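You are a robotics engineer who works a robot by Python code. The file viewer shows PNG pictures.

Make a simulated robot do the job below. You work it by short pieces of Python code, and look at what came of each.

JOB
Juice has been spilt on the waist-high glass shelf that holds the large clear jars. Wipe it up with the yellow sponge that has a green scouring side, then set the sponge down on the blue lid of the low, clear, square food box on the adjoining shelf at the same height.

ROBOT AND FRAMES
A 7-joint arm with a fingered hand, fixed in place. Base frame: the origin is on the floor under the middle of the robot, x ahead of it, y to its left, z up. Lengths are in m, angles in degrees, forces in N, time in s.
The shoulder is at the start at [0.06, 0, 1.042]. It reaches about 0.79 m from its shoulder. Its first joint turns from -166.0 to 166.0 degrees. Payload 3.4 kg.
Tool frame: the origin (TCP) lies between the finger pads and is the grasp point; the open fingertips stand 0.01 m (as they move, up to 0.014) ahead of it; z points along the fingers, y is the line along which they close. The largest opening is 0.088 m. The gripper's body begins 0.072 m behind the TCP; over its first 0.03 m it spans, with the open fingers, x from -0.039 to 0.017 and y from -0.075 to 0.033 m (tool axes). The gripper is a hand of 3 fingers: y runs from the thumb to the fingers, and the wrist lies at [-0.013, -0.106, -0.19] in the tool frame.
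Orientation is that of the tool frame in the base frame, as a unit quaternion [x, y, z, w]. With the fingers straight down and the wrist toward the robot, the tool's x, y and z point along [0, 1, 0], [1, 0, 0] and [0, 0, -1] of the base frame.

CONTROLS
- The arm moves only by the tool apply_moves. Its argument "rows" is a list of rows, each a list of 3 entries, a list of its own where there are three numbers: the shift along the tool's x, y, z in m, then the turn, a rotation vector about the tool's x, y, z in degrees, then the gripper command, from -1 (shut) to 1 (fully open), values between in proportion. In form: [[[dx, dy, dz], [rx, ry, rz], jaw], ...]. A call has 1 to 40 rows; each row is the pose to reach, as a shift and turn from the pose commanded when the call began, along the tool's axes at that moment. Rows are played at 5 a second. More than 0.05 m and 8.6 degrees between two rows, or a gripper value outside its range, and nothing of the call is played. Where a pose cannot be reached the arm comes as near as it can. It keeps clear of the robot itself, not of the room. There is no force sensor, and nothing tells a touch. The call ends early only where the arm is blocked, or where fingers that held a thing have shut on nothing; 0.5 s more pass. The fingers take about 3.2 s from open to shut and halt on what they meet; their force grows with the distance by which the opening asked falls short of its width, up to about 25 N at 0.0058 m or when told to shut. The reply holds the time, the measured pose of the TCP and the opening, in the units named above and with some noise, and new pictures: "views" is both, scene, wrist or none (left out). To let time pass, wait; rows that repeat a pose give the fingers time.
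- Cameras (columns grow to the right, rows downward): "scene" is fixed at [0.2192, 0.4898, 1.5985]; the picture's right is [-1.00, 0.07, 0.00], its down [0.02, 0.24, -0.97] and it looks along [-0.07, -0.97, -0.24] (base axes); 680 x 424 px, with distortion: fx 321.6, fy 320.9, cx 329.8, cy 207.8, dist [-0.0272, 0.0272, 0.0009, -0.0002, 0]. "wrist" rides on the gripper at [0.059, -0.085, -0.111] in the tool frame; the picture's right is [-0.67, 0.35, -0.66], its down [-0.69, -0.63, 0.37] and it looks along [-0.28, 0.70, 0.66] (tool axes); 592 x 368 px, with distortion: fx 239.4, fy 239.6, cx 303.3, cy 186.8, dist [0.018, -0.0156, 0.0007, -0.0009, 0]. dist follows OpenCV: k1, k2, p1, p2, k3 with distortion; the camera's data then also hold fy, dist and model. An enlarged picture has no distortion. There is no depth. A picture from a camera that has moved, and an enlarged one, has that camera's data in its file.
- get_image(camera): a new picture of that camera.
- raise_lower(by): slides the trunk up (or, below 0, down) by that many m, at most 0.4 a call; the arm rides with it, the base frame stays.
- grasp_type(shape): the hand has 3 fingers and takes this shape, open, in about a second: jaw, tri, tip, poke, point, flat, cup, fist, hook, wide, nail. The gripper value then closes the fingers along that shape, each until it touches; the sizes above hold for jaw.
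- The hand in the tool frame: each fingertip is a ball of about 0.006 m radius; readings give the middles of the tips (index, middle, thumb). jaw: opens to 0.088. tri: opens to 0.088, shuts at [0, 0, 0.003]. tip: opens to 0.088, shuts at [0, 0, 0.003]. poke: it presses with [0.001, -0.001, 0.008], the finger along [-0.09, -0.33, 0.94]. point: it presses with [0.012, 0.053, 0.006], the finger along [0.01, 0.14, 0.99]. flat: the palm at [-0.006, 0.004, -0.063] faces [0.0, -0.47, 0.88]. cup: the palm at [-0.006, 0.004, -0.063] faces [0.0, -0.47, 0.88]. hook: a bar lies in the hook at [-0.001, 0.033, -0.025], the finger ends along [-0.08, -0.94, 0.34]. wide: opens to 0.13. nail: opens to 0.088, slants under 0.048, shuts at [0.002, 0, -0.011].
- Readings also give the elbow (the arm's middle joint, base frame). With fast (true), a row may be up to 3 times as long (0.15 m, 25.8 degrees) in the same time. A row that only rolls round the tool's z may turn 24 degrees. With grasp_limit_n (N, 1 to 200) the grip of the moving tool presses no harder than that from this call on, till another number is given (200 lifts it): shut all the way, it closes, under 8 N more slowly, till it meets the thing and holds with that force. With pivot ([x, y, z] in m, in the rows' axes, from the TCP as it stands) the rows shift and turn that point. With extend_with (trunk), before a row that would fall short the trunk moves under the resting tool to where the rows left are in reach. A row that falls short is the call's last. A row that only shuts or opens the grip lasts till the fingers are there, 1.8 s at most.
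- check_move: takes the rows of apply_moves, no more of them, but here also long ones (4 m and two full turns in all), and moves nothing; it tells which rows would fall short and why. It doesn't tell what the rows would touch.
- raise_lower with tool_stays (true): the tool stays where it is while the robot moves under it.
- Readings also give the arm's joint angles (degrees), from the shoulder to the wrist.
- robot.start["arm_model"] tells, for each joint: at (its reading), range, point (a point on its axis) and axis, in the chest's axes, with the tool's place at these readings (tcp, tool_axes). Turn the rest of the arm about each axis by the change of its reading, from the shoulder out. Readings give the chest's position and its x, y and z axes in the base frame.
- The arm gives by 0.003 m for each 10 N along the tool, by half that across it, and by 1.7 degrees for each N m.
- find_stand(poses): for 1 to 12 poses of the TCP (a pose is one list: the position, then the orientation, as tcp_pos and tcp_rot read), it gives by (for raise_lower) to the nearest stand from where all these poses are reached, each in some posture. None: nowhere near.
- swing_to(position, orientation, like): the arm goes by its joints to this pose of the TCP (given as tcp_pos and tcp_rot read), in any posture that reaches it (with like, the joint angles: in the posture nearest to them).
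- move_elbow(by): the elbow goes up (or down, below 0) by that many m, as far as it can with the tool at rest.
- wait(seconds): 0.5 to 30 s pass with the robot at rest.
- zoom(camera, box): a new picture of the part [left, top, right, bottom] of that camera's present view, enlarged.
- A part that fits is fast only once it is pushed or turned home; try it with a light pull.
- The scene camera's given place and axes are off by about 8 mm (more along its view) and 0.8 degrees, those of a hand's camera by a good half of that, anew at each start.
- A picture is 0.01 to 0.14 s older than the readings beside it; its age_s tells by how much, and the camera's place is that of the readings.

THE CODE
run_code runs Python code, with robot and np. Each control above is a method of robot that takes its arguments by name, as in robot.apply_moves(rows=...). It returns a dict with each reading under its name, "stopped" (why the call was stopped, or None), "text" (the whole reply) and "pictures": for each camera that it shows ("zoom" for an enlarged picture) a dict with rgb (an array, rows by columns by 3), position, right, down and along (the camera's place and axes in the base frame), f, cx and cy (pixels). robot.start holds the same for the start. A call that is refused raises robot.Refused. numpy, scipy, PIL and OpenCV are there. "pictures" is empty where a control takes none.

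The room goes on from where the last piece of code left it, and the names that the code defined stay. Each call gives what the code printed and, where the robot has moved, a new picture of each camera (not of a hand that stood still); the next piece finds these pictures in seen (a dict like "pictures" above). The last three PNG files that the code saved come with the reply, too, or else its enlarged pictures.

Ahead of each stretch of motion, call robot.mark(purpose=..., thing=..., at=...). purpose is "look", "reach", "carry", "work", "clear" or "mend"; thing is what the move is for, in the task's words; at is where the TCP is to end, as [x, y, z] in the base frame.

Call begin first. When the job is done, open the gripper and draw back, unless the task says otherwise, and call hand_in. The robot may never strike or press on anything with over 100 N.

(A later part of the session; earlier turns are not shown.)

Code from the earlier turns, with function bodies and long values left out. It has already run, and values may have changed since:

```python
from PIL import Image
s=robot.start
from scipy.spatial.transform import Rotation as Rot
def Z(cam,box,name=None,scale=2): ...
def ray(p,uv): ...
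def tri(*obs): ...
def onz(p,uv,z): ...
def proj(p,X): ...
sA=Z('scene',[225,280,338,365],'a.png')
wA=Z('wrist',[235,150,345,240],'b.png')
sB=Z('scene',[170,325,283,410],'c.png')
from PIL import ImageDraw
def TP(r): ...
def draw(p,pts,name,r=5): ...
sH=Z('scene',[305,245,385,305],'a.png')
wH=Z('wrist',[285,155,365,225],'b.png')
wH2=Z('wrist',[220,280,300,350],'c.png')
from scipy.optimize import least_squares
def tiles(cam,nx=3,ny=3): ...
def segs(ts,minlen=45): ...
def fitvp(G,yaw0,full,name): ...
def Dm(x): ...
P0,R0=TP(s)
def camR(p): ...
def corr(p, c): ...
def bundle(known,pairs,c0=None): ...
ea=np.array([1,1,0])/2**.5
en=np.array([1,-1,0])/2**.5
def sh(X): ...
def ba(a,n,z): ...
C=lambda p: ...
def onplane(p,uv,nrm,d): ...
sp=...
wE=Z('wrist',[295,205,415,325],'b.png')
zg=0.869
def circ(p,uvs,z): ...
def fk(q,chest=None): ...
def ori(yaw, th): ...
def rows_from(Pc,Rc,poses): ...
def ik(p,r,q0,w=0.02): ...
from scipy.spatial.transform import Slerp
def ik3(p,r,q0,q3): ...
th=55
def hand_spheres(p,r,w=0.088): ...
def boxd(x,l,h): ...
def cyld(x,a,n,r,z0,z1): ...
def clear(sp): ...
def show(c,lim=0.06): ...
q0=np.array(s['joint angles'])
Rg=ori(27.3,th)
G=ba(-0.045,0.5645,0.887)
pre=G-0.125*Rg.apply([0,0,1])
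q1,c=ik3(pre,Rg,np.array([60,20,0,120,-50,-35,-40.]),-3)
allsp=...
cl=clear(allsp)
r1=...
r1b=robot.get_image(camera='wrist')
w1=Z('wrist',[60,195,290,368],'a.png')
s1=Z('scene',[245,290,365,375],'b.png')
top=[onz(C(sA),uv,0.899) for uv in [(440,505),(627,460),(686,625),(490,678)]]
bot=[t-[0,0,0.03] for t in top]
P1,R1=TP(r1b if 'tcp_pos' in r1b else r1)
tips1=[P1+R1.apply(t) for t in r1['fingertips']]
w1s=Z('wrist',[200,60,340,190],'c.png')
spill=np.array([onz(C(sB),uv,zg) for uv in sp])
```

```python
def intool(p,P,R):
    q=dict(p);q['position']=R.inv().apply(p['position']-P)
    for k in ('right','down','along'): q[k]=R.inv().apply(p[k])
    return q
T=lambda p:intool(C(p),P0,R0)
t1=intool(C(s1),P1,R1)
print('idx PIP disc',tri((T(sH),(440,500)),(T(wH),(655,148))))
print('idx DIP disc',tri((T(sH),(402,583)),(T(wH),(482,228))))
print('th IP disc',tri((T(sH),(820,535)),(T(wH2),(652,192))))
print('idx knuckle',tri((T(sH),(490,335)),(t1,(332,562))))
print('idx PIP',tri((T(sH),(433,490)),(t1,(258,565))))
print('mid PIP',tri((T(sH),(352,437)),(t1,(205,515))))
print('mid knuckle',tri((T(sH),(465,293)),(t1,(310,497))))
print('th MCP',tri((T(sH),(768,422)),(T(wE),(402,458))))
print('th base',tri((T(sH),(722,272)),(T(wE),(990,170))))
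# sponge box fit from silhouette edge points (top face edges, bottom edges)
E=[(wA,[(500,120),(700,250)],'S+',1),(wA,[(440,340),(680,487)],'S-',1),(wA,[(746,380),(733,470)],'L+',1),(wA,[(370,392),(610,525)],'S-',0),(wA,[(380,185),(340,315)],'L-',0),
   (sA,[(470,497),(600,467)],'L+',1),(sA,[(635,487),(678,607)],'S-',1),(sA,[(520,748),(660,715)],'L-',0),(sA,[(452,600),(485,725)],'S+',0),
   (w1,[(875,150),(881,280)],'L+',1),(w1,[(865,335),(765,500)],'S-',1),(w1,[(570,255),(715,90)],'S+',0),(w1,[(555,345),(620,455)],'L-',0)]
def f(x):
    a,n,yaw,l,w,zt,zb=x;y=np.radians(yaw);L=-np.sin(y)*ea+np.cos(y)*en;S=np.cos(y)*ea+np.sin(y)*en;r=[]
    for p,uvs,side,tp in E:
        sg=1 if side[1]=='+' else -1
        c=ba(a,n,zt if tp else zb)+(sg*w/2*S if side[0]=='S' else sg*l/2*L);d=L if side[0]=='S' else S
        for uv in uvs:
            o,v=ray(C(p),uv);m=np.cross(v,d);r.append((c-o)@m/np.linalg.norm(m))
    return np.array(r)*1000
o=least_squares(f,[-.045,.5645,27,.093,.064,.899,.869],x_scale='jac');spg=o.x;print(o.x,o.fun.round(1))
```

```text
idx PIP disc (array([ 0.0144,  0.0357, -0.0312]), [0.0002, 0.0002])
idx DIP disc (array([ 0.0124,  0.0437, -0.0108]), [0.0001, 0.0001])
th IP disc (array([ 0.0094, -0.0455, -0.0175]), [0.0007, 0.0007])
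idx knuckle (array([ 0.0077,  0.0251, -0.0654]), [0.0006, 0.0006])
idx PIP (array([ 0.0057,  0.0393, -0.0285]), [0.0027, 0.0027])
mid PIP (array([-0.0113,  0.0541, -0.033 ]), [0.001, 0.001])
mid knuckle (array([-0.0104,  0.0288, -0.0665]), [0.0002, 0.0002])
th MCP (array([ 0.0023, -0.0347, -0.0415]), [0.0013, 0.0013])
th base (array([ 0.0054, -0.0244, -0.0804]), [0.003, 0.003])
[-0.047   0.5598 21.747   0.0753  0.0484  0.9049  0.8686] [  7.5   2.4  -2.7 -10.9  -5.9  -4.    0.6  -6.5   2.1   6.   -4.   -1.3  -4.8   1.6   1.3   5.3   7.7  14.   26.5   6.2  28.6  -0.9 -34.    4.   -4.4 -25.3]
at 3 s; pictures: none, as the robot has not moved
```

```python
E=E[:9]+[(w1,[(875,150),(881,280)],'S+',1),(w1,[(865,335),(765,500)],'L+',1),(w1,[(570,255),(715,90)],'L-',0),(w1,[(555,345),(620,455)],'S-',0)]
o=least_squares(f,[-.045,.5645,27,.093,.064,.899,.869],x_scale='jac');spg=o.x;print(o.x,o.fun.round(1))
F={'idx':[([.0077,.0251,-.0654],.0075),([.0075,.0357,-.0312],.0072),([.006,.0437,-.0108],.0065),([.0051,.0495,.0018],.006)],
   'mid':[([-.0104,.0288,-.0665],.0075),([-.0105,.0541,-.033],.0072),([-.01,.056,-.011],.0065),([-.0092,.0506,.0031],.006)],
   'th':[([.004,-.0244,-.0804],.012),([.0023,-.0347,-.0415],.009),([.0015,-.0455,-.0175],.0078),([.0008,-.0499,.0008],.007)]}
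def finger(name,ang):
    pts=np.array([p for p,r in F[name]]);rad=np.array([r for p,r in F[name]])
    pts=Rot.from_rotvec([ang,0,0],degrees=True).apply(pts-pts[0])+pts[0]
    t=np.linspace(0,3,61);return np.array([np.interp(t,range(4),pts[:,i]) for i in range(3)]).T,np.interp(t,range(4),rad)
def contact(th,h,dl,dy=0,w=0.063,l=0.092):
    t=np.radians(th);res=[]
    for nm,sg in (('idx',1),('mid',1),('th',-1)):
        for ang in np.arange(-15,30,0.25):
            p,r=finger(nm,sg*ang)
            q=np.c_[-p[:,0]*np.cos(t)+p[:,2]*np.sin(t)+dl,p[:,1]+dy,-p[:,0]*np.sin(t)-p[:,2]*np.cos(t)+h]
            e=np.maximum(np.abs(q-[0,0,.015])-np.array([l/2,w/2,.015])+.002,0);d=np.linalg.norm(e,axis=1)-r-.002
            if ang==0: d0=d.min()
            if d.min()<0:
                i=d.argmin();res.append(f"{nm} ang {ang:.1f} L {q[i,0]:.3f} h {q[i,2]:.3f} nrm {np.degrees(np.arctan2(e[i,2],e[i,1])):.0f} tipgap {d[-1]:.4f} low {(q[:,2]-r).min():.4f}");break
    print(th,h,' | '.join(res))
for t_ in (45,50,55):
    for h in (0.017,0.02,0.023): contact(t_,h,0.012)
```

```text
[-0.0447  0.5648 28.0771  0.0942  0.064   0.8987  0.869 ] [-0.1 -0.2  0.5 -1.3  0.1 -0.   0.2 -0.2 -0.5 -0.4 -0.  -0.3 -0.4 -0.9 -0.3  0.4  0.3 -0.5  0.3  0.3  0.4 -0.1  0.2  1.1  0.6  1.4]
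45 0.017 idx ang -1.2 L -0.015 h 0.033 nrm 36 tipgap 0.0135 low 0.0065 | mid ang 10.8 L 0.023 h 0.019 nrm 0 tipgap -0.0003 low 0.0133 | th ang 3.8 L -0.007 h 0.033 nrm 32 tipgap 0.0060 low 0.0078
45 0.02 idx ang 1.2 L -0.011 h 0.033 nrm 31 tipgap 0.0105 low 0.0088 | mid ang 10.8 L 0.023 h 0.022 nrm 0 tipgap -0.0003 low 0.0163 | th ang 5.5 L -0.003 h 0.033 nrm 28 tipgap 0.0035 low 0.0104
45 0.023 idx ang 3.5 L -0.007 h 0.033 nrm 31 tipgap 0.0079 low 0.0112 | mid ang 10.8 L 0.023 h 0.025 nrm 0 tipgap -0.0003 low 0.0193 | th ang 6.5 L 0.003 h 0.030 nrm 14 tipgap 0.0020 low 0.0132
50 0.017 idx ang -3.8 L -0.019 h 0.033 nrm 32 tipgap 0.0163 low 0.0071 | mid ang 10.8 L 0.022 h 0.020 nrm 0 tipgap -0.0003 low 0.0142 | th ang 2.5 L -0.011 h 0.034 nrm 36 tipgap 0.0078 low 0.0082
50 0.02 idx ang -0.8 L -0.016 h 0.034 nrm 39 tipgap 0.0129 low 0.0091 | mid ang 10.8 L 0.022 h 0.023 nrm 0 tipgap -0.0003 low 0.0172 | th ang 4.5 L -0.007 h 0.034 nrm 35 tipgap 0.0050 low 0.0107
50 0.023 idx ang 2.2 L -0.011 h 0.033 nrm 33 tipgap 0.0093 low 0.0114 | mid ang 10.8 L 0.022 h 0.026 nrm 0 tipgap -0.0003 low 0.0202 | th ang 6.2 L -0.003 h 0.033 nrm 33 tipgap 0.0024 low 0.0134
55 0.017 idx ang -7.2 L -0.025 h 0.033 nrm 36 tipgap 0.0203 low 0.0079 | mid ang 10.8 L 0.022 h 0.021 nrm 0 tipgap -0.0003 low 0.0151 | th ang 0.5 L -0.017 h 0.035 nrm 41 tipgap 0.0107 low 0.0088
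55 0.02 idx ang -3.5 L -0.020 h 0.033 nrm 34 tipgap 0.0161 low 0.0097 | mid ang 10.8 L 0.022 h 0.024 nrm 0 tipgap -0.0003 low 0.0181 | th ang 3.2 L -0.012 h 0.034 nrm 37 tipgap 0.0068 low 0.0111
55 0.023 idx ang 0.0 L -0.016 h 0.034 nrm 39 tipgap 0.0120 low 0.0118 | mid ang 10.8 L 0.022 h 0.027 nrm 0 tipgap -0.0003 low 0.0211 | th ang 5.5 L -0.006 h 0.034 nrm 34 tipgap 0.0035 low 0.0137
at 3 s; pictures: none, as the robot has not moved
```

```python
from scipy.optimize import linprog
import itertools,time
SL,SW,SH=0.094,0.064,0.030
def sdf(q):
    # sponge frame: x = S, y = L, z up from glass
    rc,re=0.007,0.002
    a=np.abs(q[:,:2])-np.array([SW/2-rc,SL/2-rc]);ap=np.maximum(a,0);na=np.linalg.norm(ap,axis=1)
    d2=na+np.minimum(a.max(1),0)-rc+re;dz=q[:,2]-SH+re
    e=np.c_[np.maximum(d2,0),np.maximum(dz,0)];ne=np.linalg.norm(e,axis=1)
    n=np.c_[ap*np.sign(q[:,:2])/np.maximum(na,1e-9)[:,None]*e[:,:1],e[:,1]]/np.maximum(ne,1e-9)[:,None]
    return ne-re,n
def Rrel(th,psi,rho):
    t=np.radians(th);z=np.array([0,np.sin(t),-np.cos(t)]);y=np.array([-1.,0,0])   # right-handed: x=-S
    return Rot.from_matrix(np.array([np.cross(y,z),y,z]).T)*Rot.from_rotvec([-psi,0,0],degrees=True)*Rot.from_rotvec([0,0,rho],degrees=True)
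angs=np.arange(-10,25,0.2)
FC={nm:(np.array([finger(nm,sg*a)[0] for a in angs]),finger(nm,0)[1]) for nm,sg in (('idx',1),('mid',1),('th',-1))}
def grasp(th,psi,rho,h,dl,dy=0):
    R=Rrel(th,psi,rho);t=np.array([-dy,dl,h]);cs=[];info={}
    for nm in FC:
        Pn,r=FC[nm];q=R.apply(Pn.reshape(-1,3))+t;d,n=sdf(q);d=d.reshape(len(angs),-1)-r
        k=np.where(d.min(1)<0)[0]
        if not len(k): return None
        k=k[0];q=q.reshape(len(angs),-1,3);n=n.reshape(len(angs),-1,3)
        ii=np.where(d[k]<d[k].min()+0.0006)[0]
        for i in {ii[0],ii[-1]}: cs.append((nm,q[k,i]-n[k,i]*r[i],-n[k,i]))
        info[nm]=(round(angs[k],1),round(float((q[50:max(k,51)+1,:,2]-r).min()),4),round(float(q[k,-1,2]),4))
    return cs,info,R
def feas(cs,R,mu,W):
    cols=[];own=[]
    for nm,p,n in cs:
        a=np.cross(n,[0,1,.1]);a/=np.linalg.norm(a);b=np.cross(n,a)
        for u in np.arange(8)*np.pi/4:
            f=n+mu*(np.cos(u)*a+np.sin(u)*b);fy=-f@R.apply([0,1,0])
            cols.append(np.r_[f,np.cross(p,f)*50,fy*(nm=='idx'),fy*(nm=='mid')])
    return linprog(np.zeros(len(cols)),A_eq=np.array(cols).T,b_eq=np.r_[-W[:3],-W[3:]*50,10,10],method='highs').status==0
def minmu(cs,R,W=np.zeros(6)):
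    l,u=0,1.6
    for _ in range(6):
        m=(l+u)/2
        if feas(cs,R,m,W): u=m
        else: l=m
    return u
t0=time.time();res=[]
for th_,psi,rho,h,dl in itertools.product((45,55,65),(-5,0,5,10),(-6,0,6),(0.014,0.017,0.02),(-0.032,-0.027,-0.02,0.01)):
    g=grasp(th_,psi,rho,h,dl)
    if g is None: continue
    cs,info,R=g
    if min(v[1] for v in info.values())<0.004 or info['mid'][2]>0.026 or min(v[0] for v in info.values())<-8: continue
    res.append((minmu(cs,R),th_,psi,rho,h,dl,info))
print(time.time()-t0,len(res))
for th_ in (45,55,65):
  for dl in (-0.032,-0.027,-0.02,0.01):
    for r in sorted([r for r in res if r[1]==th_ and r[5]==dl],key=lambda r:r[0])[:3]: print(round(r[0],2),r[1:6],{k:[float(x) for x in v] for k,v in r[6].items()})
cs,info,R=grasp(0,0,0,0.017,0);print('top-down',minmu(cs,R))
```

```text
2.6451330184936523 123
0.12 (45, 5, -6, 0.02, -0.032) {'idx': [6.2, 0.007, 0.013], 'mid': [11.2, 0.0158, 0.0218], 'th': [6.4, 0.0107, 0.0177]}
0.23 (45, -5, 0, 0.02, -0.032) {'idx': [5.6, 0.005, 0.011], 'mid': [9.8, 0.0141, 0.0201], 'th': [5.4, 0.013, 0.02]}
0.23 (45, -5, 6, 0.017, -0.032) {'idx': [5.4, 0.0052, 0.0112], 'mid': [8.8, 0.0141, 0.0201], 'th': [5.8, 0.0068, 0.0138]}
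0.1 (45, 5, -6, 0.02, -0.027) {'idx': [3.4, 0.0076, 0.0136], 'mid': [11.2, 0.0158, 0.0218], 'th': [6.4, 0.0107, 0.0177]}
0.15 (45, 0, -6, 0.02, -0.027) {'idx': [3.6, 0.0048, 0.0108], 'mid': [10.8, 0.0135, 0.0195], 'th': [6.0, 0.0134, 0.0204]}
0.25 (45, -5, 0, 0.02, -0.027) {'idx': [3.8, 0.0053, 0.0113], 'mid': [9.8, 0.0141, 0.0201], 'th': [4.8, 0.0132, 0.0202]}
0.1 (45, 0, -6, 0.02, -0.02) {'idx': [-0.4, 0.0054, 0.0116], 'mid': [10.8, 0.0135, 0.0195], 'th': [6.0, 0.0134, 0.0204]}
0.15 (45, 5, -6, 0.02, -0.02) {'idx': [-1.2, 0.0084, 0.0148], 'mid': [11.2, 0.0158, 0.0218], 'th': [6.4, 0.0107, 0.0177]}
0.18 (45, -5, 0, 0.02, -0.02) {'idx': [2.0, 0.0056, 0.0116], 'mid': [9.8, 0.0141, 0.0201], 'th': [4.8, 0.0132, 0.0202]}
0.18 (45, -5, 0, 0.02, 0.01) {'idx': [1.8, 0.0057, 0.0117], 'mid': [9.8, 0.0141, 0.0201], 'th': [4.8, 0.0132, 0.0202]}
0.35 (45, 0, 0, 0.017, 0.01) {'idx': [-2.0, 0.0061, 0.0128], 'mid': [10.2, 0.0134, 0.0194], 'th': [3.2, 0.008, 0.015]}
0.35 (45, 0, 0, 0.02, 0.01) {'idx': [0.6, 0.0089, 0.0149], 'mid': [10.2, 0.0164, 0.0224], 'th': [5.0, 0.0105, 0.0175]}
0.18 (55, 0, 0, 0.017, -0.032) {'idx': [5.8, 0.0046, 0.0106], 'mid': [10.2, 0.0152, 0.0212], 'th': [6.0, 0.0076, 0.0146]}
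0.18 (55, 0, 0, 0.02, -0.032) {'idx': [5.8, 0.0076, 0.0136], 'mid': [10.2, 0.0182, 0.0242], 'th': [6.0, 0.0106, 0.0176]}
0.18 (55, 5, 0, 0.017, -0.032) {'idx': [5.8, 0.0067, 0.0127], 'mid': [10.6, 0.017, 0.023], 'th': [6.4, 0.0055, 0.0125]}
0.23 (55, 0, -6, 0.02, -0.027) {'idx': [3.8, 0.0041, 0.0101], 'mid': [10.8, 0.0149, 0.0209], 'th': [5.2, 0.0144, 0.0214]}
0.23 (55, 10, -6, 0.02, -0.027) {'idx': [3.8, 0.0085, 0.0145], 'mid': [11.2, 0.0187, 0.0247], 'th': [6.2, 0.0101, 0.0171]}
0.25 (55, -5, 0, 0.02, -0.027) {'idx': [4.2, 0.0057, 0.0117], 'mid': [9.8, 0.0163, 0.0223], 'th': [4.4, 0.0131, 0.0201]}
0.2 (55, 10, -6, 0.02, -0.02) {'idx': [-1.2, 0.0094, 0.0158], 'mid': [11.2, 0.0187, 0.0247], 'th': [6.2, 0.0101, 0.0171]}
0.23 (55, 0, -6, 0.02, -0.02) {'idx': [-0.0, 0.0045, 0.0106], 'mid': [10.8, 0.0149, 0.0209], 'th': [5.2, 0.0144, 0.0214]}
0.23 (55, 5, -6, 0.02, -0.02) {'idx': [-0.6, 0.007, 0.0131], 'mid': [11.2, 0.0168, 0.0228], 'th': [5.6, 0.0122, 0.0192]}
0.5 (55, 0, 0, 0.02, 0.01) {'idx': [-4.2, 0.0087, 0.0159], 'mid': [10.2, 0.0182, 0.0242], 'th': [2.8, 0.0112, 0.0182]}
0.58 (55, -5, 0, 0.02, 0.01) {'idx': [-1.4, 0.0063, 0.0126], 'mid': [9.8, 0.0163, 0.0223], 'th': [2.0, 0.0138, 0.0208]}
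0.7 (55, 0, 6, 0.017, 0.01) {'idx': [-3.2, 0.01, 0.0172], 'mid': [9.4, 0.0185, 0.0245], 'th': [-4.4, 0.0046, 0.0123]}
0.15 (65, 0, 0, 0.017, -0.032) {'idx': [5.8, 0.0047, 0.0107], 'mid': [10.2, 0.0169, 0.0229], 'th': [6.2, 0.008, 0.015]}
0.15 (65, 0, 0, 0.02, -0.032) {'idx': [5.8, 0.0077, 0.0137], 'mid': [10.2, 0.0199, 0.0259], 'th': [6.2, 0.011, 0.018]}
0.15 (65, 5, 0, 0.017, -0.032) {'idx': [5.8, 0.0063, 0.0123], 'mid': [10.6, 0.0182, 0.0242], 'th': [6.6, 0.0064, 0.0134]}
0.23 (65, -5, 0, 0.02, -0.027) {'idx': [4.4, 0.0063, 0.0123], 'mid': [9.8, 0.0185, 0.0245], 'th': [4.6, 0.0128, 0.0198]}
0.25 (65, -5, 6, 0.017, -0.027) {'idx': [4.4, 0.0075, 0.0135], 'mid': [8.8, 0.0193, 0.0253], 'th': [4.8, 0.0057, 0.0127]}
0.25 (65, 0, 0, 0.017, -0.027) {'idx': [3.8, 0.005, 0.011], 'mid': [10.2, 0.0169, 0.0229], 'th': [4.8, 0.0082, 0.0152]}
0.33 (65, -5, 0, 0.02, -0.02) {'idx': [1.8, 0.0066, 0.0126], 'mid': [9.8, 0.0185, 0.0245], 'th': [1.4, 0.0135, 0.0205]}
0.33 (65, -5, 6, 0.017, -0.02) {'idx': [1.8, 0.0081, 0.0141], 'mid': [8.8, 0.0193, 0.0253], 'th': [1.6, 0.0059, 0.0129]}
0.33 (65, 10, -6, 0.02, -0.02) {'idx': [-0.6, 0.0075, 0.0136], 'mid': [11.2, 0.0191, 0.0251], 'th': [5.0, 0.0121, 0.0191]}
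top-down 0.15000000000000002
at 3 s; pictures: none, as the robot has not moved
```

```python
def Wr(f,p): f=np.array(f,float);return np.r_[f,np.cross(p,f)]
out=[]
for th_,psi,rho,h,dl in itertools.product((52,55),(-3,0,3),(-3,0),(0.0185,0.02),(-0.031,-0.027,-0.023,-0.019)):
    ms=[];ml=[]
    for dh,dd in ((0,0),(.0015,.002),(-.0015,.002),(0,-.002)):
        cs,info,R=grasp(th_,psi,rho,h+dh,dl+dd)
        if dh==0 and dd==0: i0=info
        ms.append(minmu(cs,R,Wr([0,0,-.4],[0,0,.015])))
        ml+=[minmu(cs,R,Wr([fx,fy,4],[0,-.02,0])) for fx,fy in ((2.5,0),(-2.5,0),(0,2.5))]
    out.append((round(max(ml),2),round(max(ms),2),th_,psi,rho,h,dl,{k:[float(x) for x in v] for k,v in i0.items()}))
for o_ in sorted(out,key=lambda o:o[0]+o[1])[:24]: print(o_)
```

```text
(0.47, 0.3, 52, 0, -3, 0.02, -0.019, {'idx': [-0.8, 0.0068, 0.013], 'mid': [10.6, 0.0161, 0.0221], 'th': [4.8, 0.0125, 0.0195]})
(0.5, 0.28, 52, 3, -3, 0.02, -0.019, {'idx': [-1.4, 0.0084, 0.0148], 'mid': [10.8, 0.0173, 0.0233], 'th': [5.0, 0.0111, 0.0181]})
(0.55, 0.25, 55, -3, 0, 0.0185, -0.031, {'idx': [5.4, 0.0049, 0.0109], 'mid': [10.0, 0.0156, 0.0216], 'th': [5.6, 0.0104, 0.0174]})
(0.58, 0.25, 55, -3, 0, 0.02, -0.031, {'idx': [5.4, 0.0064, 0.0124], 'mid': [10.0, 0.0171, 0.0231], 'th': [5.6, 0.0119, 0.0189]})
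(0.58, 0.3, 52, -3, -3, 0.02, -0.027, {'idx': [4.0, 0.0047, 0.0107], 'mid': [10.4, 0.0148, 0.0208], 'th': [5.0, 0.0138, 0.0208]})
(0.58, 0.3, 52, -3, 0, 0.0185, -0.031, {'idx': [5.4, 0.0048, 0.0108], 'mid': [10.0, 0.0149, 0.0209], 'th': [5.4, 0.0105, 0.0175]})
(0.58, 0.3, 52, -3, 0, 0.02, -0.027, {'idx': [3.8, 0.0065, 0.0125], 'mid': [10.0, 0.0164, 0.0224], 'th': [4.6, 0.0122, 0.0192]})
(0.58, 0.3, 52, 0, -3, 0.02, -0.023, {'idx': [1.6, 0.0065, 0.0125], 'mid': [10.6, 0.0161, 0.0221], 'th': [4.8, 0.0125, 0.0195]})
(0.58, 0.3, 52, 3, -3, 0.02, -0.023, {'idx': [1.2, 0.0081, 0.0141], 'mid': [10.8, 0.0173, 0.0233], 'th': [5.0, 0.0111, 0.0181]})
(0.53, 0.35, 52, -3, -3, 0.02, -0.023, {'idx': [2.2, 0.0049, 0.0109], 'mid': [10.4, 0.0148, 0.0208], 'th': [4.6, 0.014, 0.021]})
(0.6, 0.28, 52, -3, 0, 0.02, -0.031, {'idx': [5.4, 0.0063, 0.0123], 'mid': [10.0, 0.0164, 0.0224], 'th': [5.4, 0.012, 0.019]})
(0.53, 0.35, 52, 3, -3, 0.0185, -0.019, {'idx': [-1.6, 0.0069, 0.0133], 'mid': [10.8, 0.0158, 0.0218], 'th': [4.2, 0.0098, 0.0168]})
(0.55, 0.33, 55, 3, -3, 0.02, -0.019, {'idx': [-1.4, 0.0081, 0.0145], 'mid': [10.8, 0.0177, 0.0237], 'th': [4.4, 0.0115, 0.0185]})
(0.6, 0.3, 52, -3, -3, 0.0185, -0.031, {'idx': [5.4, 0.003, 0.009], 'mid': [10.4, 0.0133, 0.0193], 'th': [5.2, 0.0123, 0.0193]})
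(0.6, 0.3, 52, 0, -3, 0.02, -0.027, {'idx': [3.6, 0.0062, 0.0122], 'mid': [10.6, 0.0161, 0.0221], 'th': [5.0, 0.0125, 0.0195]})
(0.6, 0.3, 55, -3, -3, 0.0185, -0.031, {'idx': [5.4, 0.003, 0.009], 'mid': [10.4, 0.0139, 0.0199], 'th': [5.2, 0.0123, 0.0193]})
(0.6, 0.3, 55, 0, 0, 0.0185, -0.031, {'idx': [5.4, 0.0061, 0.0121], 'mid': [10.2, 0.0167, 0.0227], 'th': [5.8, 0.0091, 0.0161]})
(0.58, 0.33, 52, -3, 0, 0.0185, -0.027, {'idx': [3.8, 0.005, 0.011], 'mid': [10.0, 0.0149, 0.0209], 'th': [4.0, 0.0108, 0.0178]})
(0.58, 0.33, 55, -3, 0, 0.02, -0.027, {'idx': [4.0, 0.0066, 0.0126], 'mid': [10.0, 0.0171, 0.0231], 'th': [4.4, 0.0122, 0.0192]})
(0.63, 0.28, 52, -3, -3, 0.02, -0.031, {'idx': [5.4, 0.0045, 0.0105], 'mid': [10.4, 0.0148, 0.0208], 'th': [5.4, 0.0137, 0.0207]})
(0.63, 0.28, 52, 0, -3, 0.02, -0.031, {'idx': [5.4, 0.0059, 0.0119], 'mid': [10.6, 0.0161, 0.0221], 'th': [5.6, 0.0123, 0.0193]})
(0.45, 0.47, 52, -3, -3, 0.02, -0.019, {'idx': [-0.0, 0.0052, 0.0113], 'mid': [10.4, 0.0148, 0.0208], 'th': [4.6, 0.014, 0.021]})
(0.6, 0.33, 52, -3, -3, 0.0185, -0.027, {'idx': [4.0, 0.0032, 0.0092], 'mid': [10.4, 0.0133, 0.0193], 'th': [4.2, 0.0126, 0.0196]})
(0.58, 0.35, 52, -3, -3, 0.0185, -0.023, {'idx': [2.2, 0.0034, 0.0094], 'mid': [10.4, 0.0133, 0.0193], 'th': [3.6, 0.0128, 0.0198]})
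at 3 s; pictures: none, as the robot has not moved
```

```python
Pc,Rc=pre.copy(),Rg
def play(poses,**kw):
    global Pc,Rc
    r=robot.apply_moves(rows=rows_from(Pc,Rc,poses),**kw)
    Pc,Rc=np.array(poses[-1][0]),poses[-1][1]
    p,q=TP(r);print(r['text']);print('stopped',r['stopped'],'shelf',sh(p),'err',sh(p-Pc),(Rc.inv()*q).as_rotvec(degrees=True))
    return r
def LS_(yaw):
    y=np.radians(yaw);return -np.sin(y)*ea+np.cos(y)*en,np.cos(y)*ea+np.sin(y)*en
def hold(a,n,zb,yaw):
    L,S=LS_(yaw)
    return ba(a,n,zb+0.0202)-0.024*L+0.002*S, ori(yaw,54)*Rot.from_rotvec([0,0,-2],degrees=True)
def line(p0,r0,p1,r1,N,j0,j1=None):
    sl=Slerp([0,1],Rot.concatenate([r0,r1]));j1=j0 if j1 is None else j1
    return [(p0+(p1-p0)*u,sl(u),j0+(j1-j0)*u) for u in [(1-np.cos(np.pi*k/N))/2 for k in range(1,N+1)]]
G,RG=hold(-0.0447,0.5648,0.8688,28.0)
robot.mark(purpose='reach',thing='yellow sponge with a green scouring side',at=G.tolist())
r2=play(line(Pc,Rc,G,RG,8,1))
w2=Z('wrist',[170,130,430,368],'a.png');s2=Z('scene',[235,305,345,385],'b.png')
```

```text
time: 5.0
tcp_pos: [0.363, -0.4062, 0.8896]
tcp_rot: [0.519, 0.723, -0.278, 0.361]
width: 0.0878
shape: jaw
fingertips: [[0.0051, 0.0495, 0.0018], [-0.0092, 0.0506, 0.0031], [0.0008, -0.0499, 0.0008]]
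joint angles: [56.0, 26.8, -6.1, 121.9, -50.6, -38.6, -38.2]
elbow: [0.1403, -0.1259, 1.2609]
joints allow a turn about the tool's z of: [340.0, -310.0]
trunk travel left (down, up): [-0.515, 0.075]
chest position: [0.0001, 0.0, 1.0431]
chest axes: [[1.0, 0.0, 0.0005], [0.0, 1.0, 0.0001], [-0.0005, -0.0001, 1.0]]
stopped None shelf [-0.0305  0.5439  0.8896] err [ 0.0011 -0.0006  0.0006] [ 0.2275 -0.2131  0.2324]
at 5 s; pictures: scene, wrist, a.png, b.png
```

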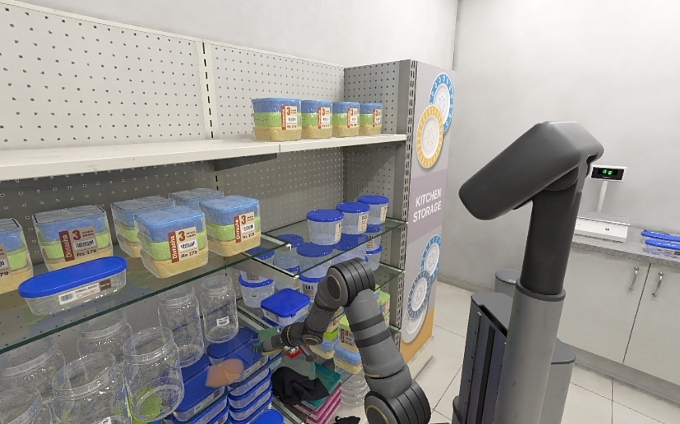

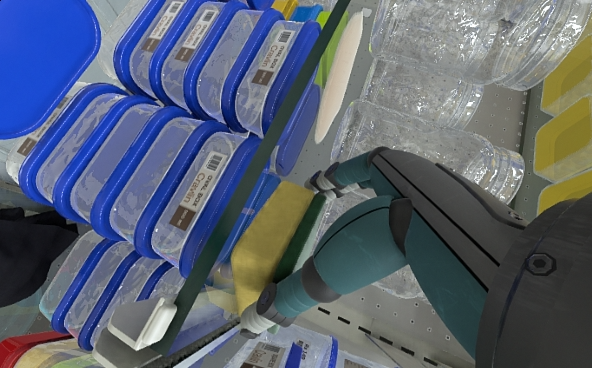

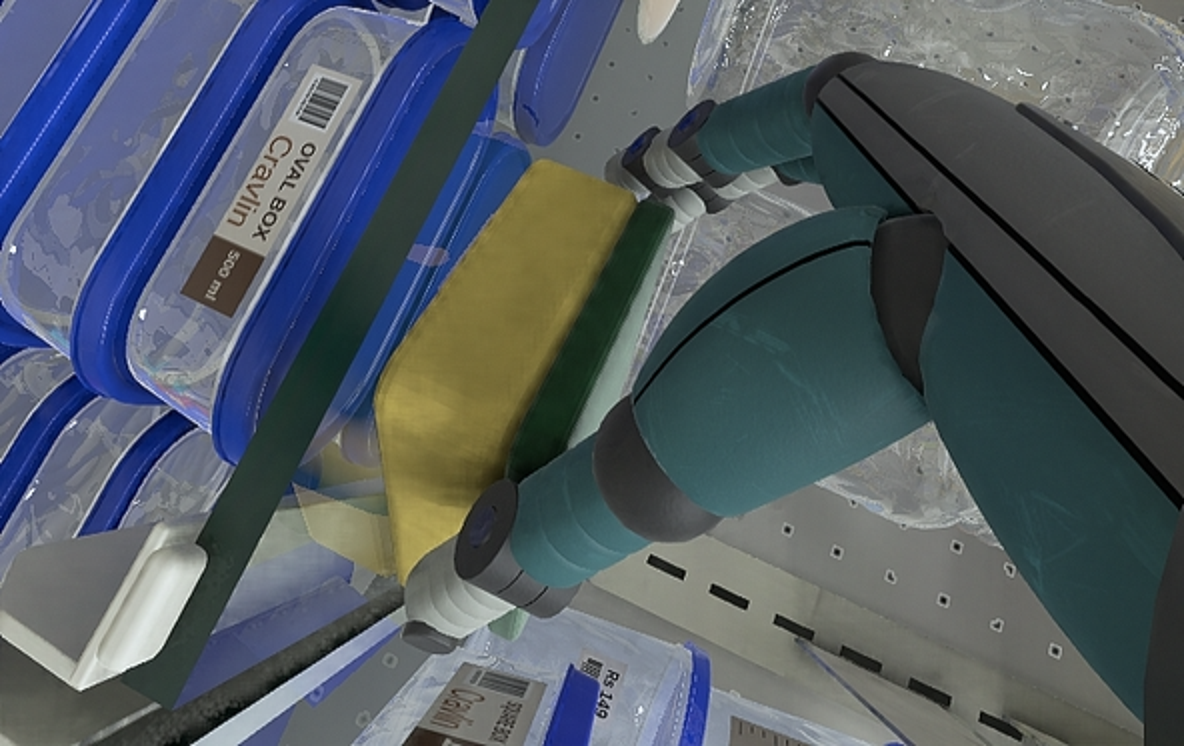

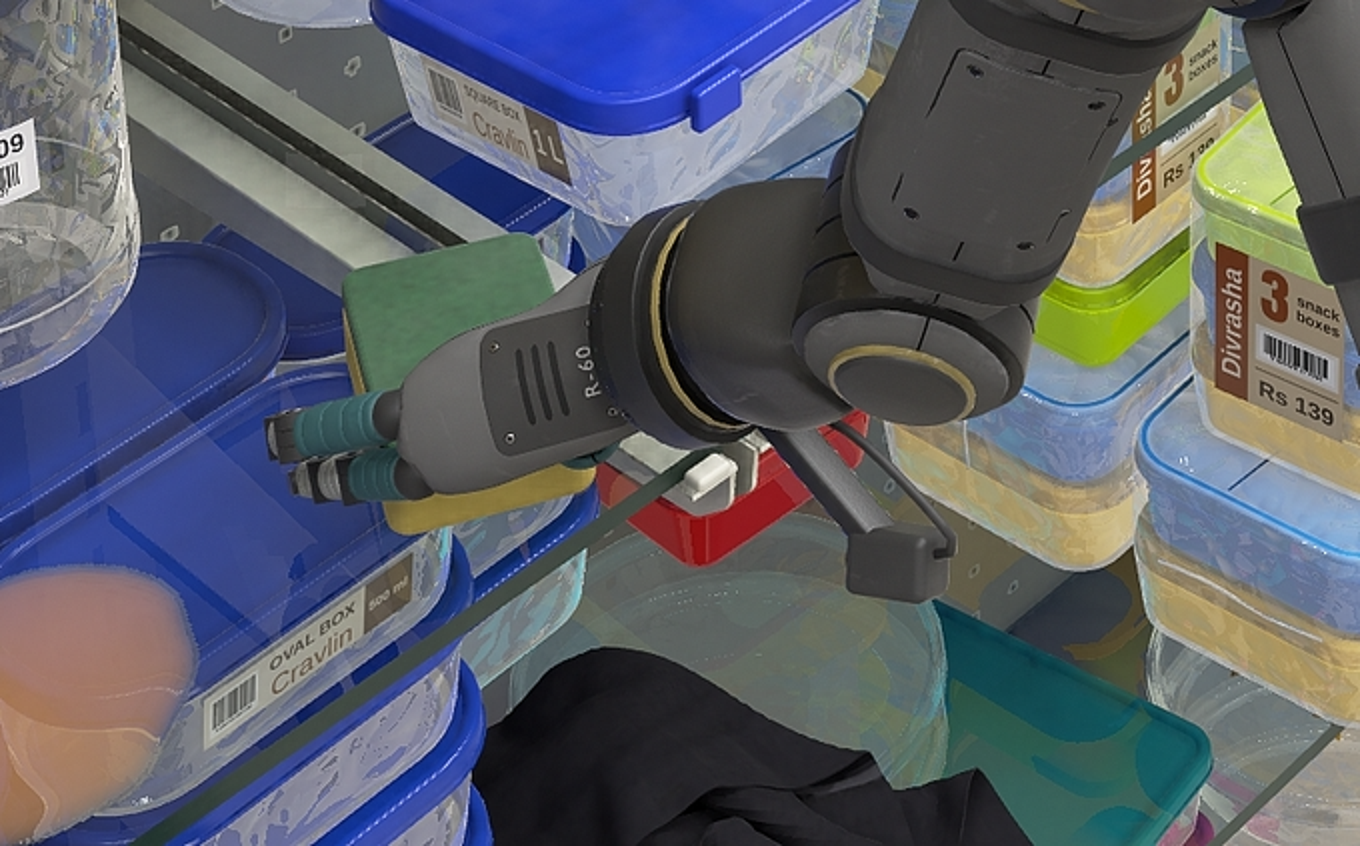

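```python
def sponge_pts(c,Rm):
    # c: centre of the bottom face, Rm columns S,L,up
    o=[]
    for sx,sy,a0 in ((1,1,0),(-1,1,90),(-1,-1,180),(1,-1,270)):
        for a in np.radians(a0+np.array([0,30,60,90])): o.append([sx*(SW/2-.007)+.007*np.cos(a),sy*(SL/2-.007)+.007*np.sin(a)])
    o=np.array(o+[o[0]]);return [np.c_[o,np.full(len(o),z)]@Rm.T+c for z in (0,SH)]
def drawl(p,lines,name,cols=('red','magenta','cyan','lime')):
    sc=p.get('scale',1);im=Image.fromarray(p['rgb']);im=im.resize((im.width*sc,im.height*sc),Image.BICUBIC);d=ImageDraw.Draw(im)
    for l,c in zip(lines,itertools.cycle(cols)): d.line([tuple(proj(p,x)) for x in l],fill=c)
    im.save(name)
L,S=LS_(28.0);M0=np.array([S,L,[0,0,1]]).T;c0=ba(-0.0447,0.5648,0.8688)
drawl(C(w2),sponge_pts(c0,M0),'c.png')
r3=play([(Pc,Rc,-1)],grasp_limit_n=16)
w3=Z('wrist',[170,130,430,368],'a.png');s3=Z('scene',[235,305,345,385],'b.png')
drawl(C(w3),sponge_pts(c0,M0),'a.png');drawl(C(s3),sponge_pts(c0,M0),'b.png')
```

```text
time: 9.5
tcp_pos: [0.3629, -0.4062, 0.8898]
tcp_rot: [0.519, 0.722, -0.279, 0.362]
width: 0.013
shape: jaw
fingertips: [[0.0013, 0.004, 0.0032], [-0.0087, 0.0035, 0.0028], [-0.0012, -0.0259, 0.0028]]
joint angles: [56.0, 26.6, -6.1, 121.9, -50.7, -38.6, -38.1]
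elbow: [0.1402, -0.1239, 1.2583]
joints allow a turn about the tool's z of: [340.0, -310.0]
trunk travel left (down, up): [-0.515, 0.075]
chest position: [-0.0001, 0.0002, 1.0432]
chest axes: [[1.0, 0.0, 0.0007], [0.0, 1.0, -0.0001], [-0.0007, 0.0001, 1.0]]
stopped None shelf [-0.0306  0.5438  0.8898] err [ 0.001  -0.0007  0.0008] [ 0.283  -0.3969  0.2821]
at 10 s; pictures: scene, wrist, c.png, a.png, b.png
```

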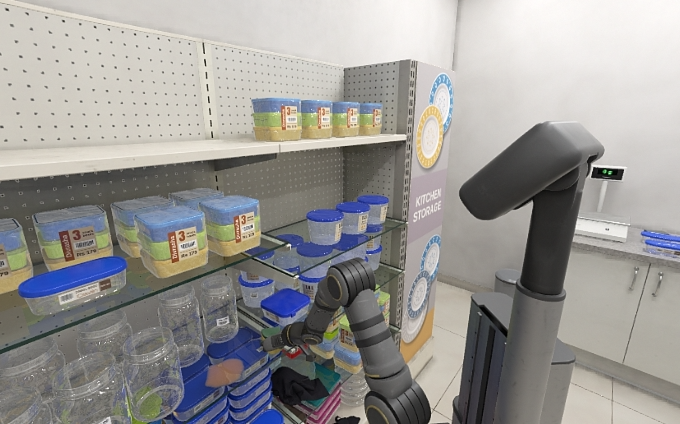

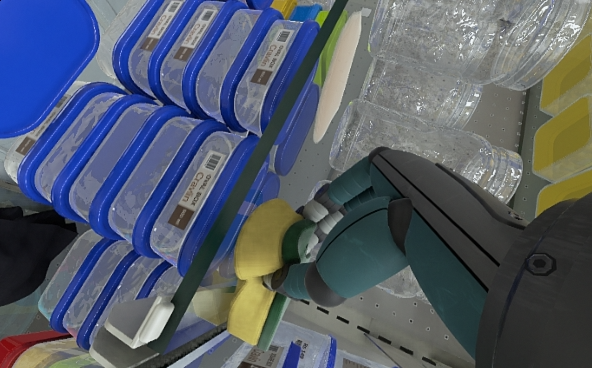

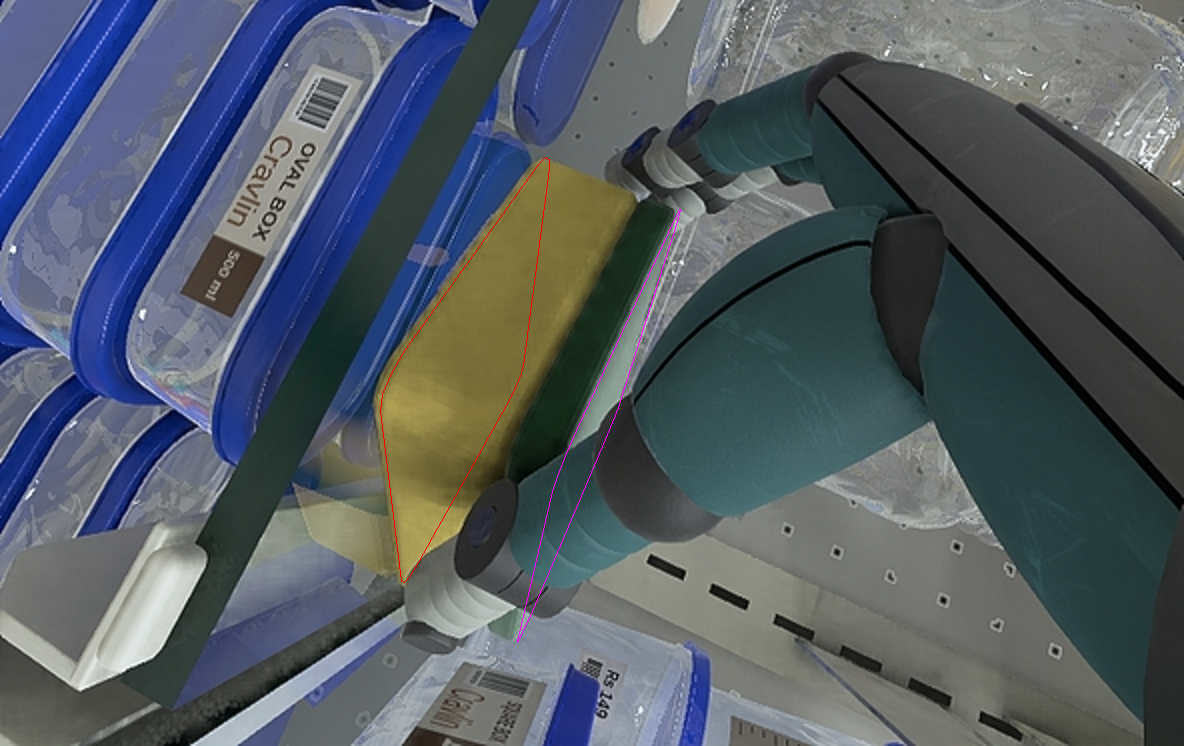

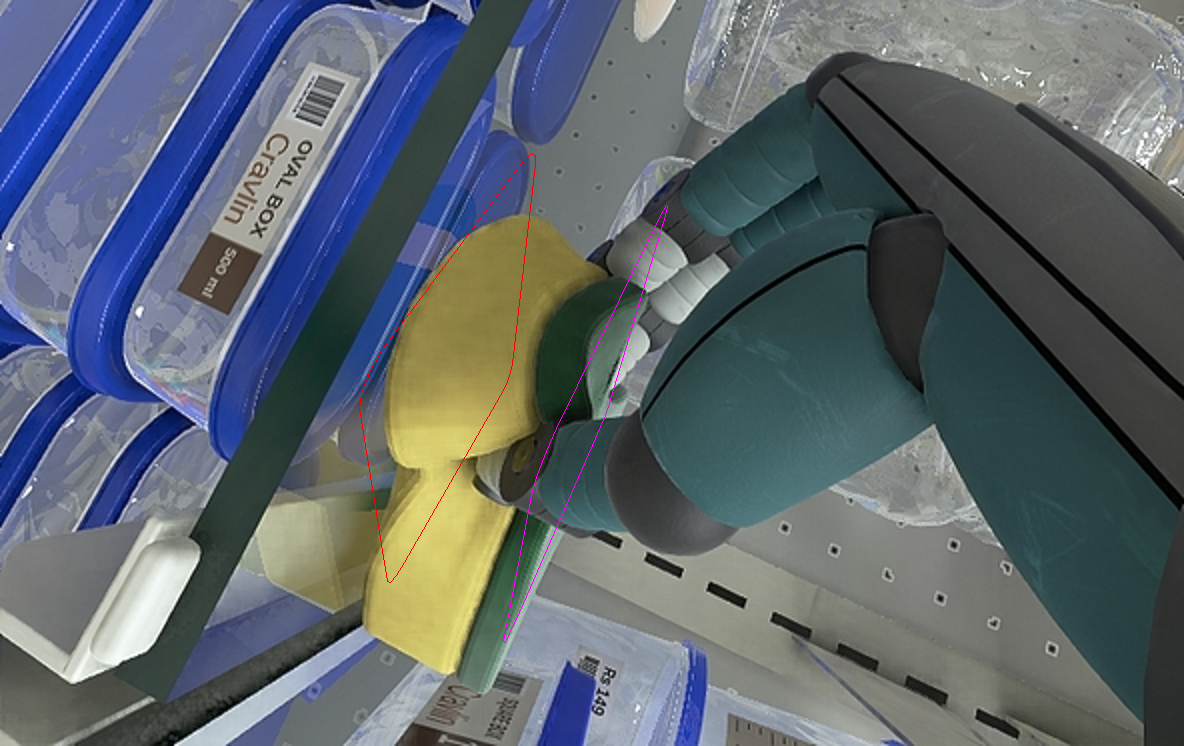

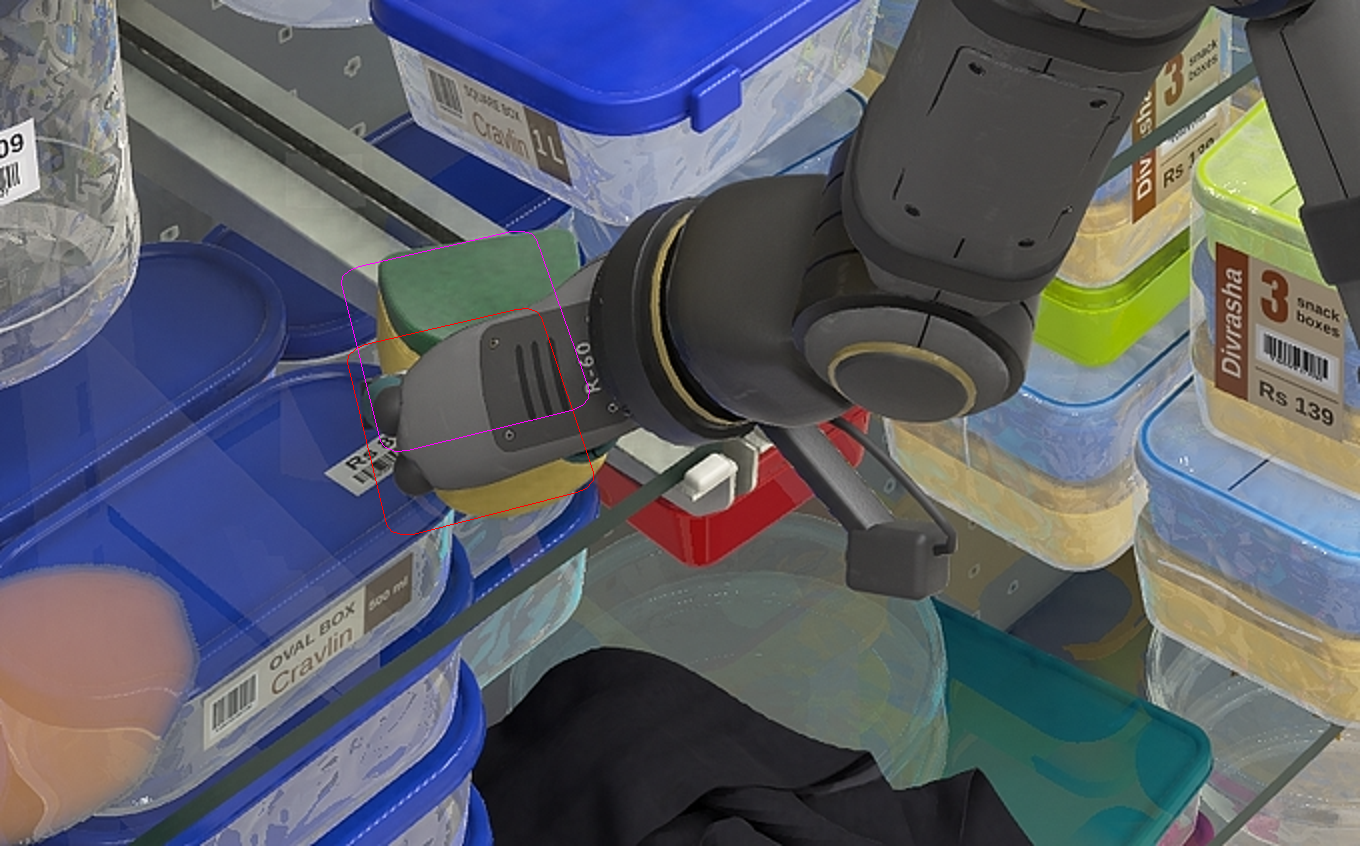

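```python
JW=-0.08
r4=play([(Pc,Rc,JW)])
w4=Z('wrist',[170,130,430,368],'a.png');s4=Z('scene',[235,305,345,385],'b.png')
drawl(C(w4),sponge_pts(c0,M0),'a.png');drawl(C(s4),sponge_pts(c0,M0),'b.png')
```

```text
time: 11.2
tcp_pos: [0.363, -0.4063, 0.8894]
tcp_rot: [0.519, 0.722, -0.277, 0.363]
width: 0.0363
shape: jaw
fingertips: [[0.0049, 0.0251, 0.0025], [-0.0088, 0.0263, 0.0024], [-0.0002, -0.0173, 0.0007]]
joint angles: [56.1, 26.7, -6.1, 121.9, -50.7, -38.6, -38.1]
elbow: [0.1402, -0.1239, 1.2583]
joints allow a turn about the tool's z of: [340.0, -310.0]
trunk travel left (down, up): [-0.515, 0.075]
chest position: [-0.0001, 0.0001, 1.0432]
chest axes: [[1.0, 0.0, 0.0006], [0.0, 1.0, 0.0], [-0.0006, 0.0, 1.0]]
stopped None shelf [-0.0306  0.544   0.8894] err [ 0.001  -0.0006  0.0004] [ 0.0575 -0.3615  0.3964]
at 11 s; pictures: scene, wrist, a.png, b.png
```

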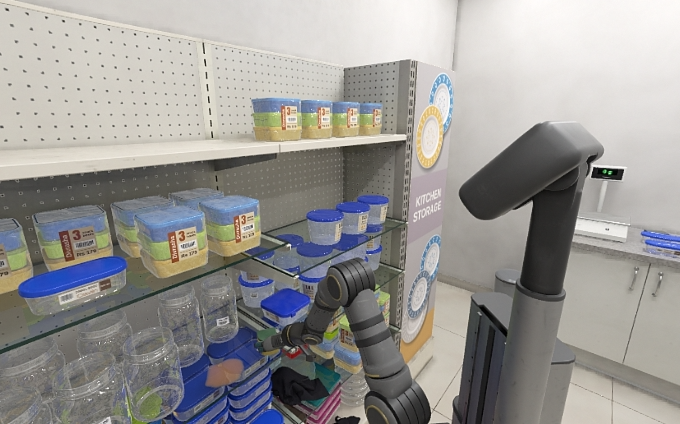

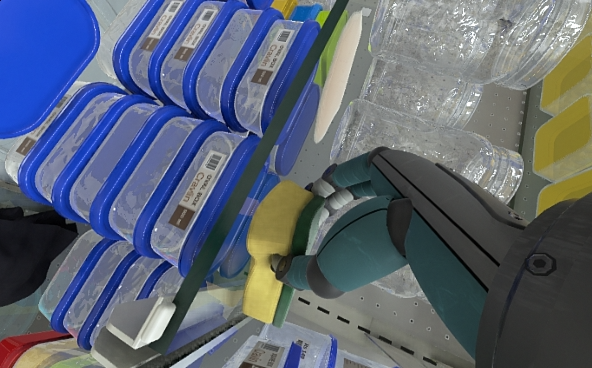

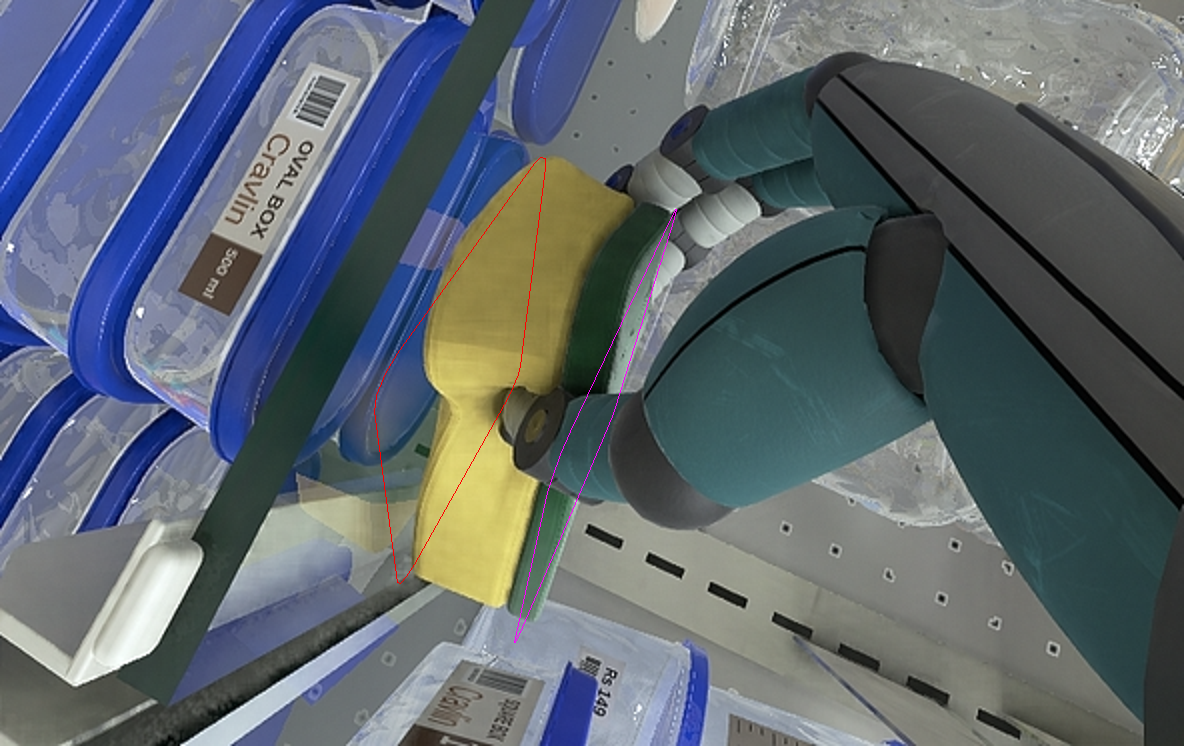

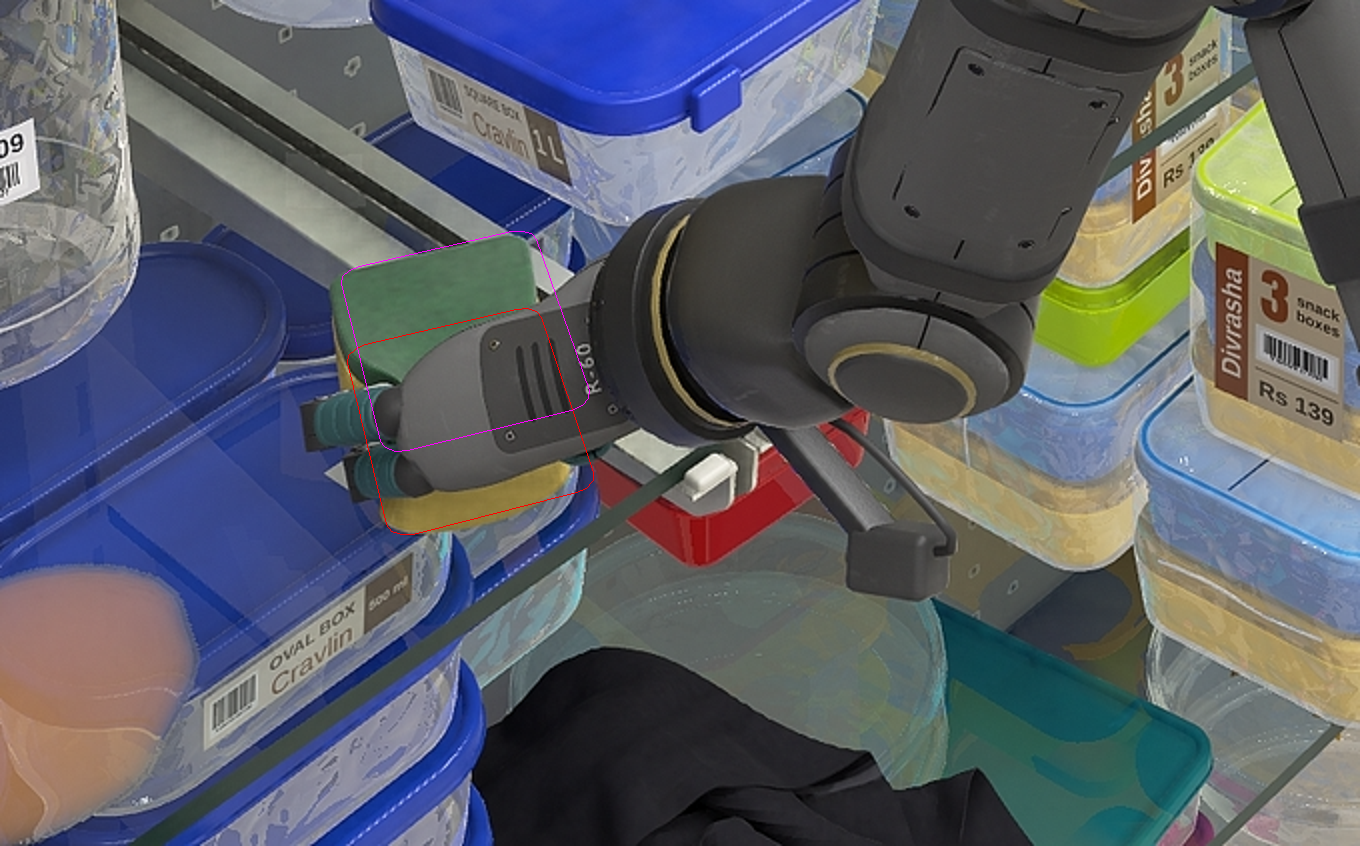

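```python
from scipy.interpolate import PchipInterpolator
def hold(a,n,zb,yaw):
    L,S=LS_(yaw)
    return ba(a,n,zb+0.0202)-0.024*L-0.002*S, ori(yaw,54)*Rot.from_rotvec([0,0,-2],degrees=True)
zg=0.8688
L,S=LS_(28);cs_=sh(c0+0.004*S);cur=[cs_[0],cs_[1],zg,28.]
print(hold(*cur)[0]-Pc)
def path(keys,jaw):
    # keys: (row index, a, n, zb, yaw)
    K=np.array([[0,*cur]]+[list(k) for k in keys],float);f=PchipInterpolator(K[:,0],K[:,1:])
    return [(*hold(*f(i)),jaw) for i in range(1,int(K[-1,0])+1)]
def pathclear(ps): 
    al=[]
    for p,r,j in ps: al+=hand_spheres(p,r,0.088*(j+1)/2+0.012)
    return show(clear(al))
def go(keys,purpose,thing,**kw):
    global cur
    ps=path(keys,JW);print(pathclear(ps))
    robot.mark(purpose=purpose,thing=thing,at=ps[-1][0].tolist())
    r=play(ps,**kw);cur=list(keys[-1][1:]);return r
zw=zg-0.0025
r5=go([(2,-0.034,0.566,zg+0.007,24),(5,0.004,0.563,zg+0.006,8),(8,0.024,0.560,zw,0),(15,0.085,0.559,zw,0)],'work','juice spilt on the glass shelf')
w5=Z('wrist',[170,100,430,368],'a.png');s5=Z('scene',[180,325,300,410],'b.png')
def spnow(zb=None):
    L,S=LS_(cur[3]);return sponge_pts(ba(cur[0],cur[1],cur[2] if zb is None else zb),np.array([S,L,[0,0,1]]).T)
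drawl(C(w5),spnow(zg),'a.png')
```

```text
[-0.  0.  0.]
{'glass': 0.004}
time: 14.9
tcp_pos: [0.4355, -0.321, 0.8866]
tcp_rot: [0.329, 0.828, -0.181, 0.417]
width: 0.0397
shape: jaw
fingertips: [[0.0056, 0.0272, 0.0036], [-0.0085, 0.0263, 0.0028], [-0.0019, -0.0267, 0.0032]]
joint angles: [53.9, 29.2, -1.9, 117.7, -76.5, -47.3, -30.0]
elbow: [0.147, -0.1299, 1.255]
joints allow a turn about the tool's z of: [360.0, -320.0]
trunk travel left (down, up): [-0.515, 0.075]
chest position: [-0.0001, 0.0001, 1.0432]
chest axes: [[1.0, 0.0, 0.0007], [0.0, 1.0, 0.0], [-0.0007, 0.0, 1.0]]
stopped None shelf [0.081  0.5349 0.8866] err [-0.002  -0.0001  0.0001] [ 0.11   -0.0593  0.285 ]
at 15 s; pictures: scene, wrist, b.png, a.png
```

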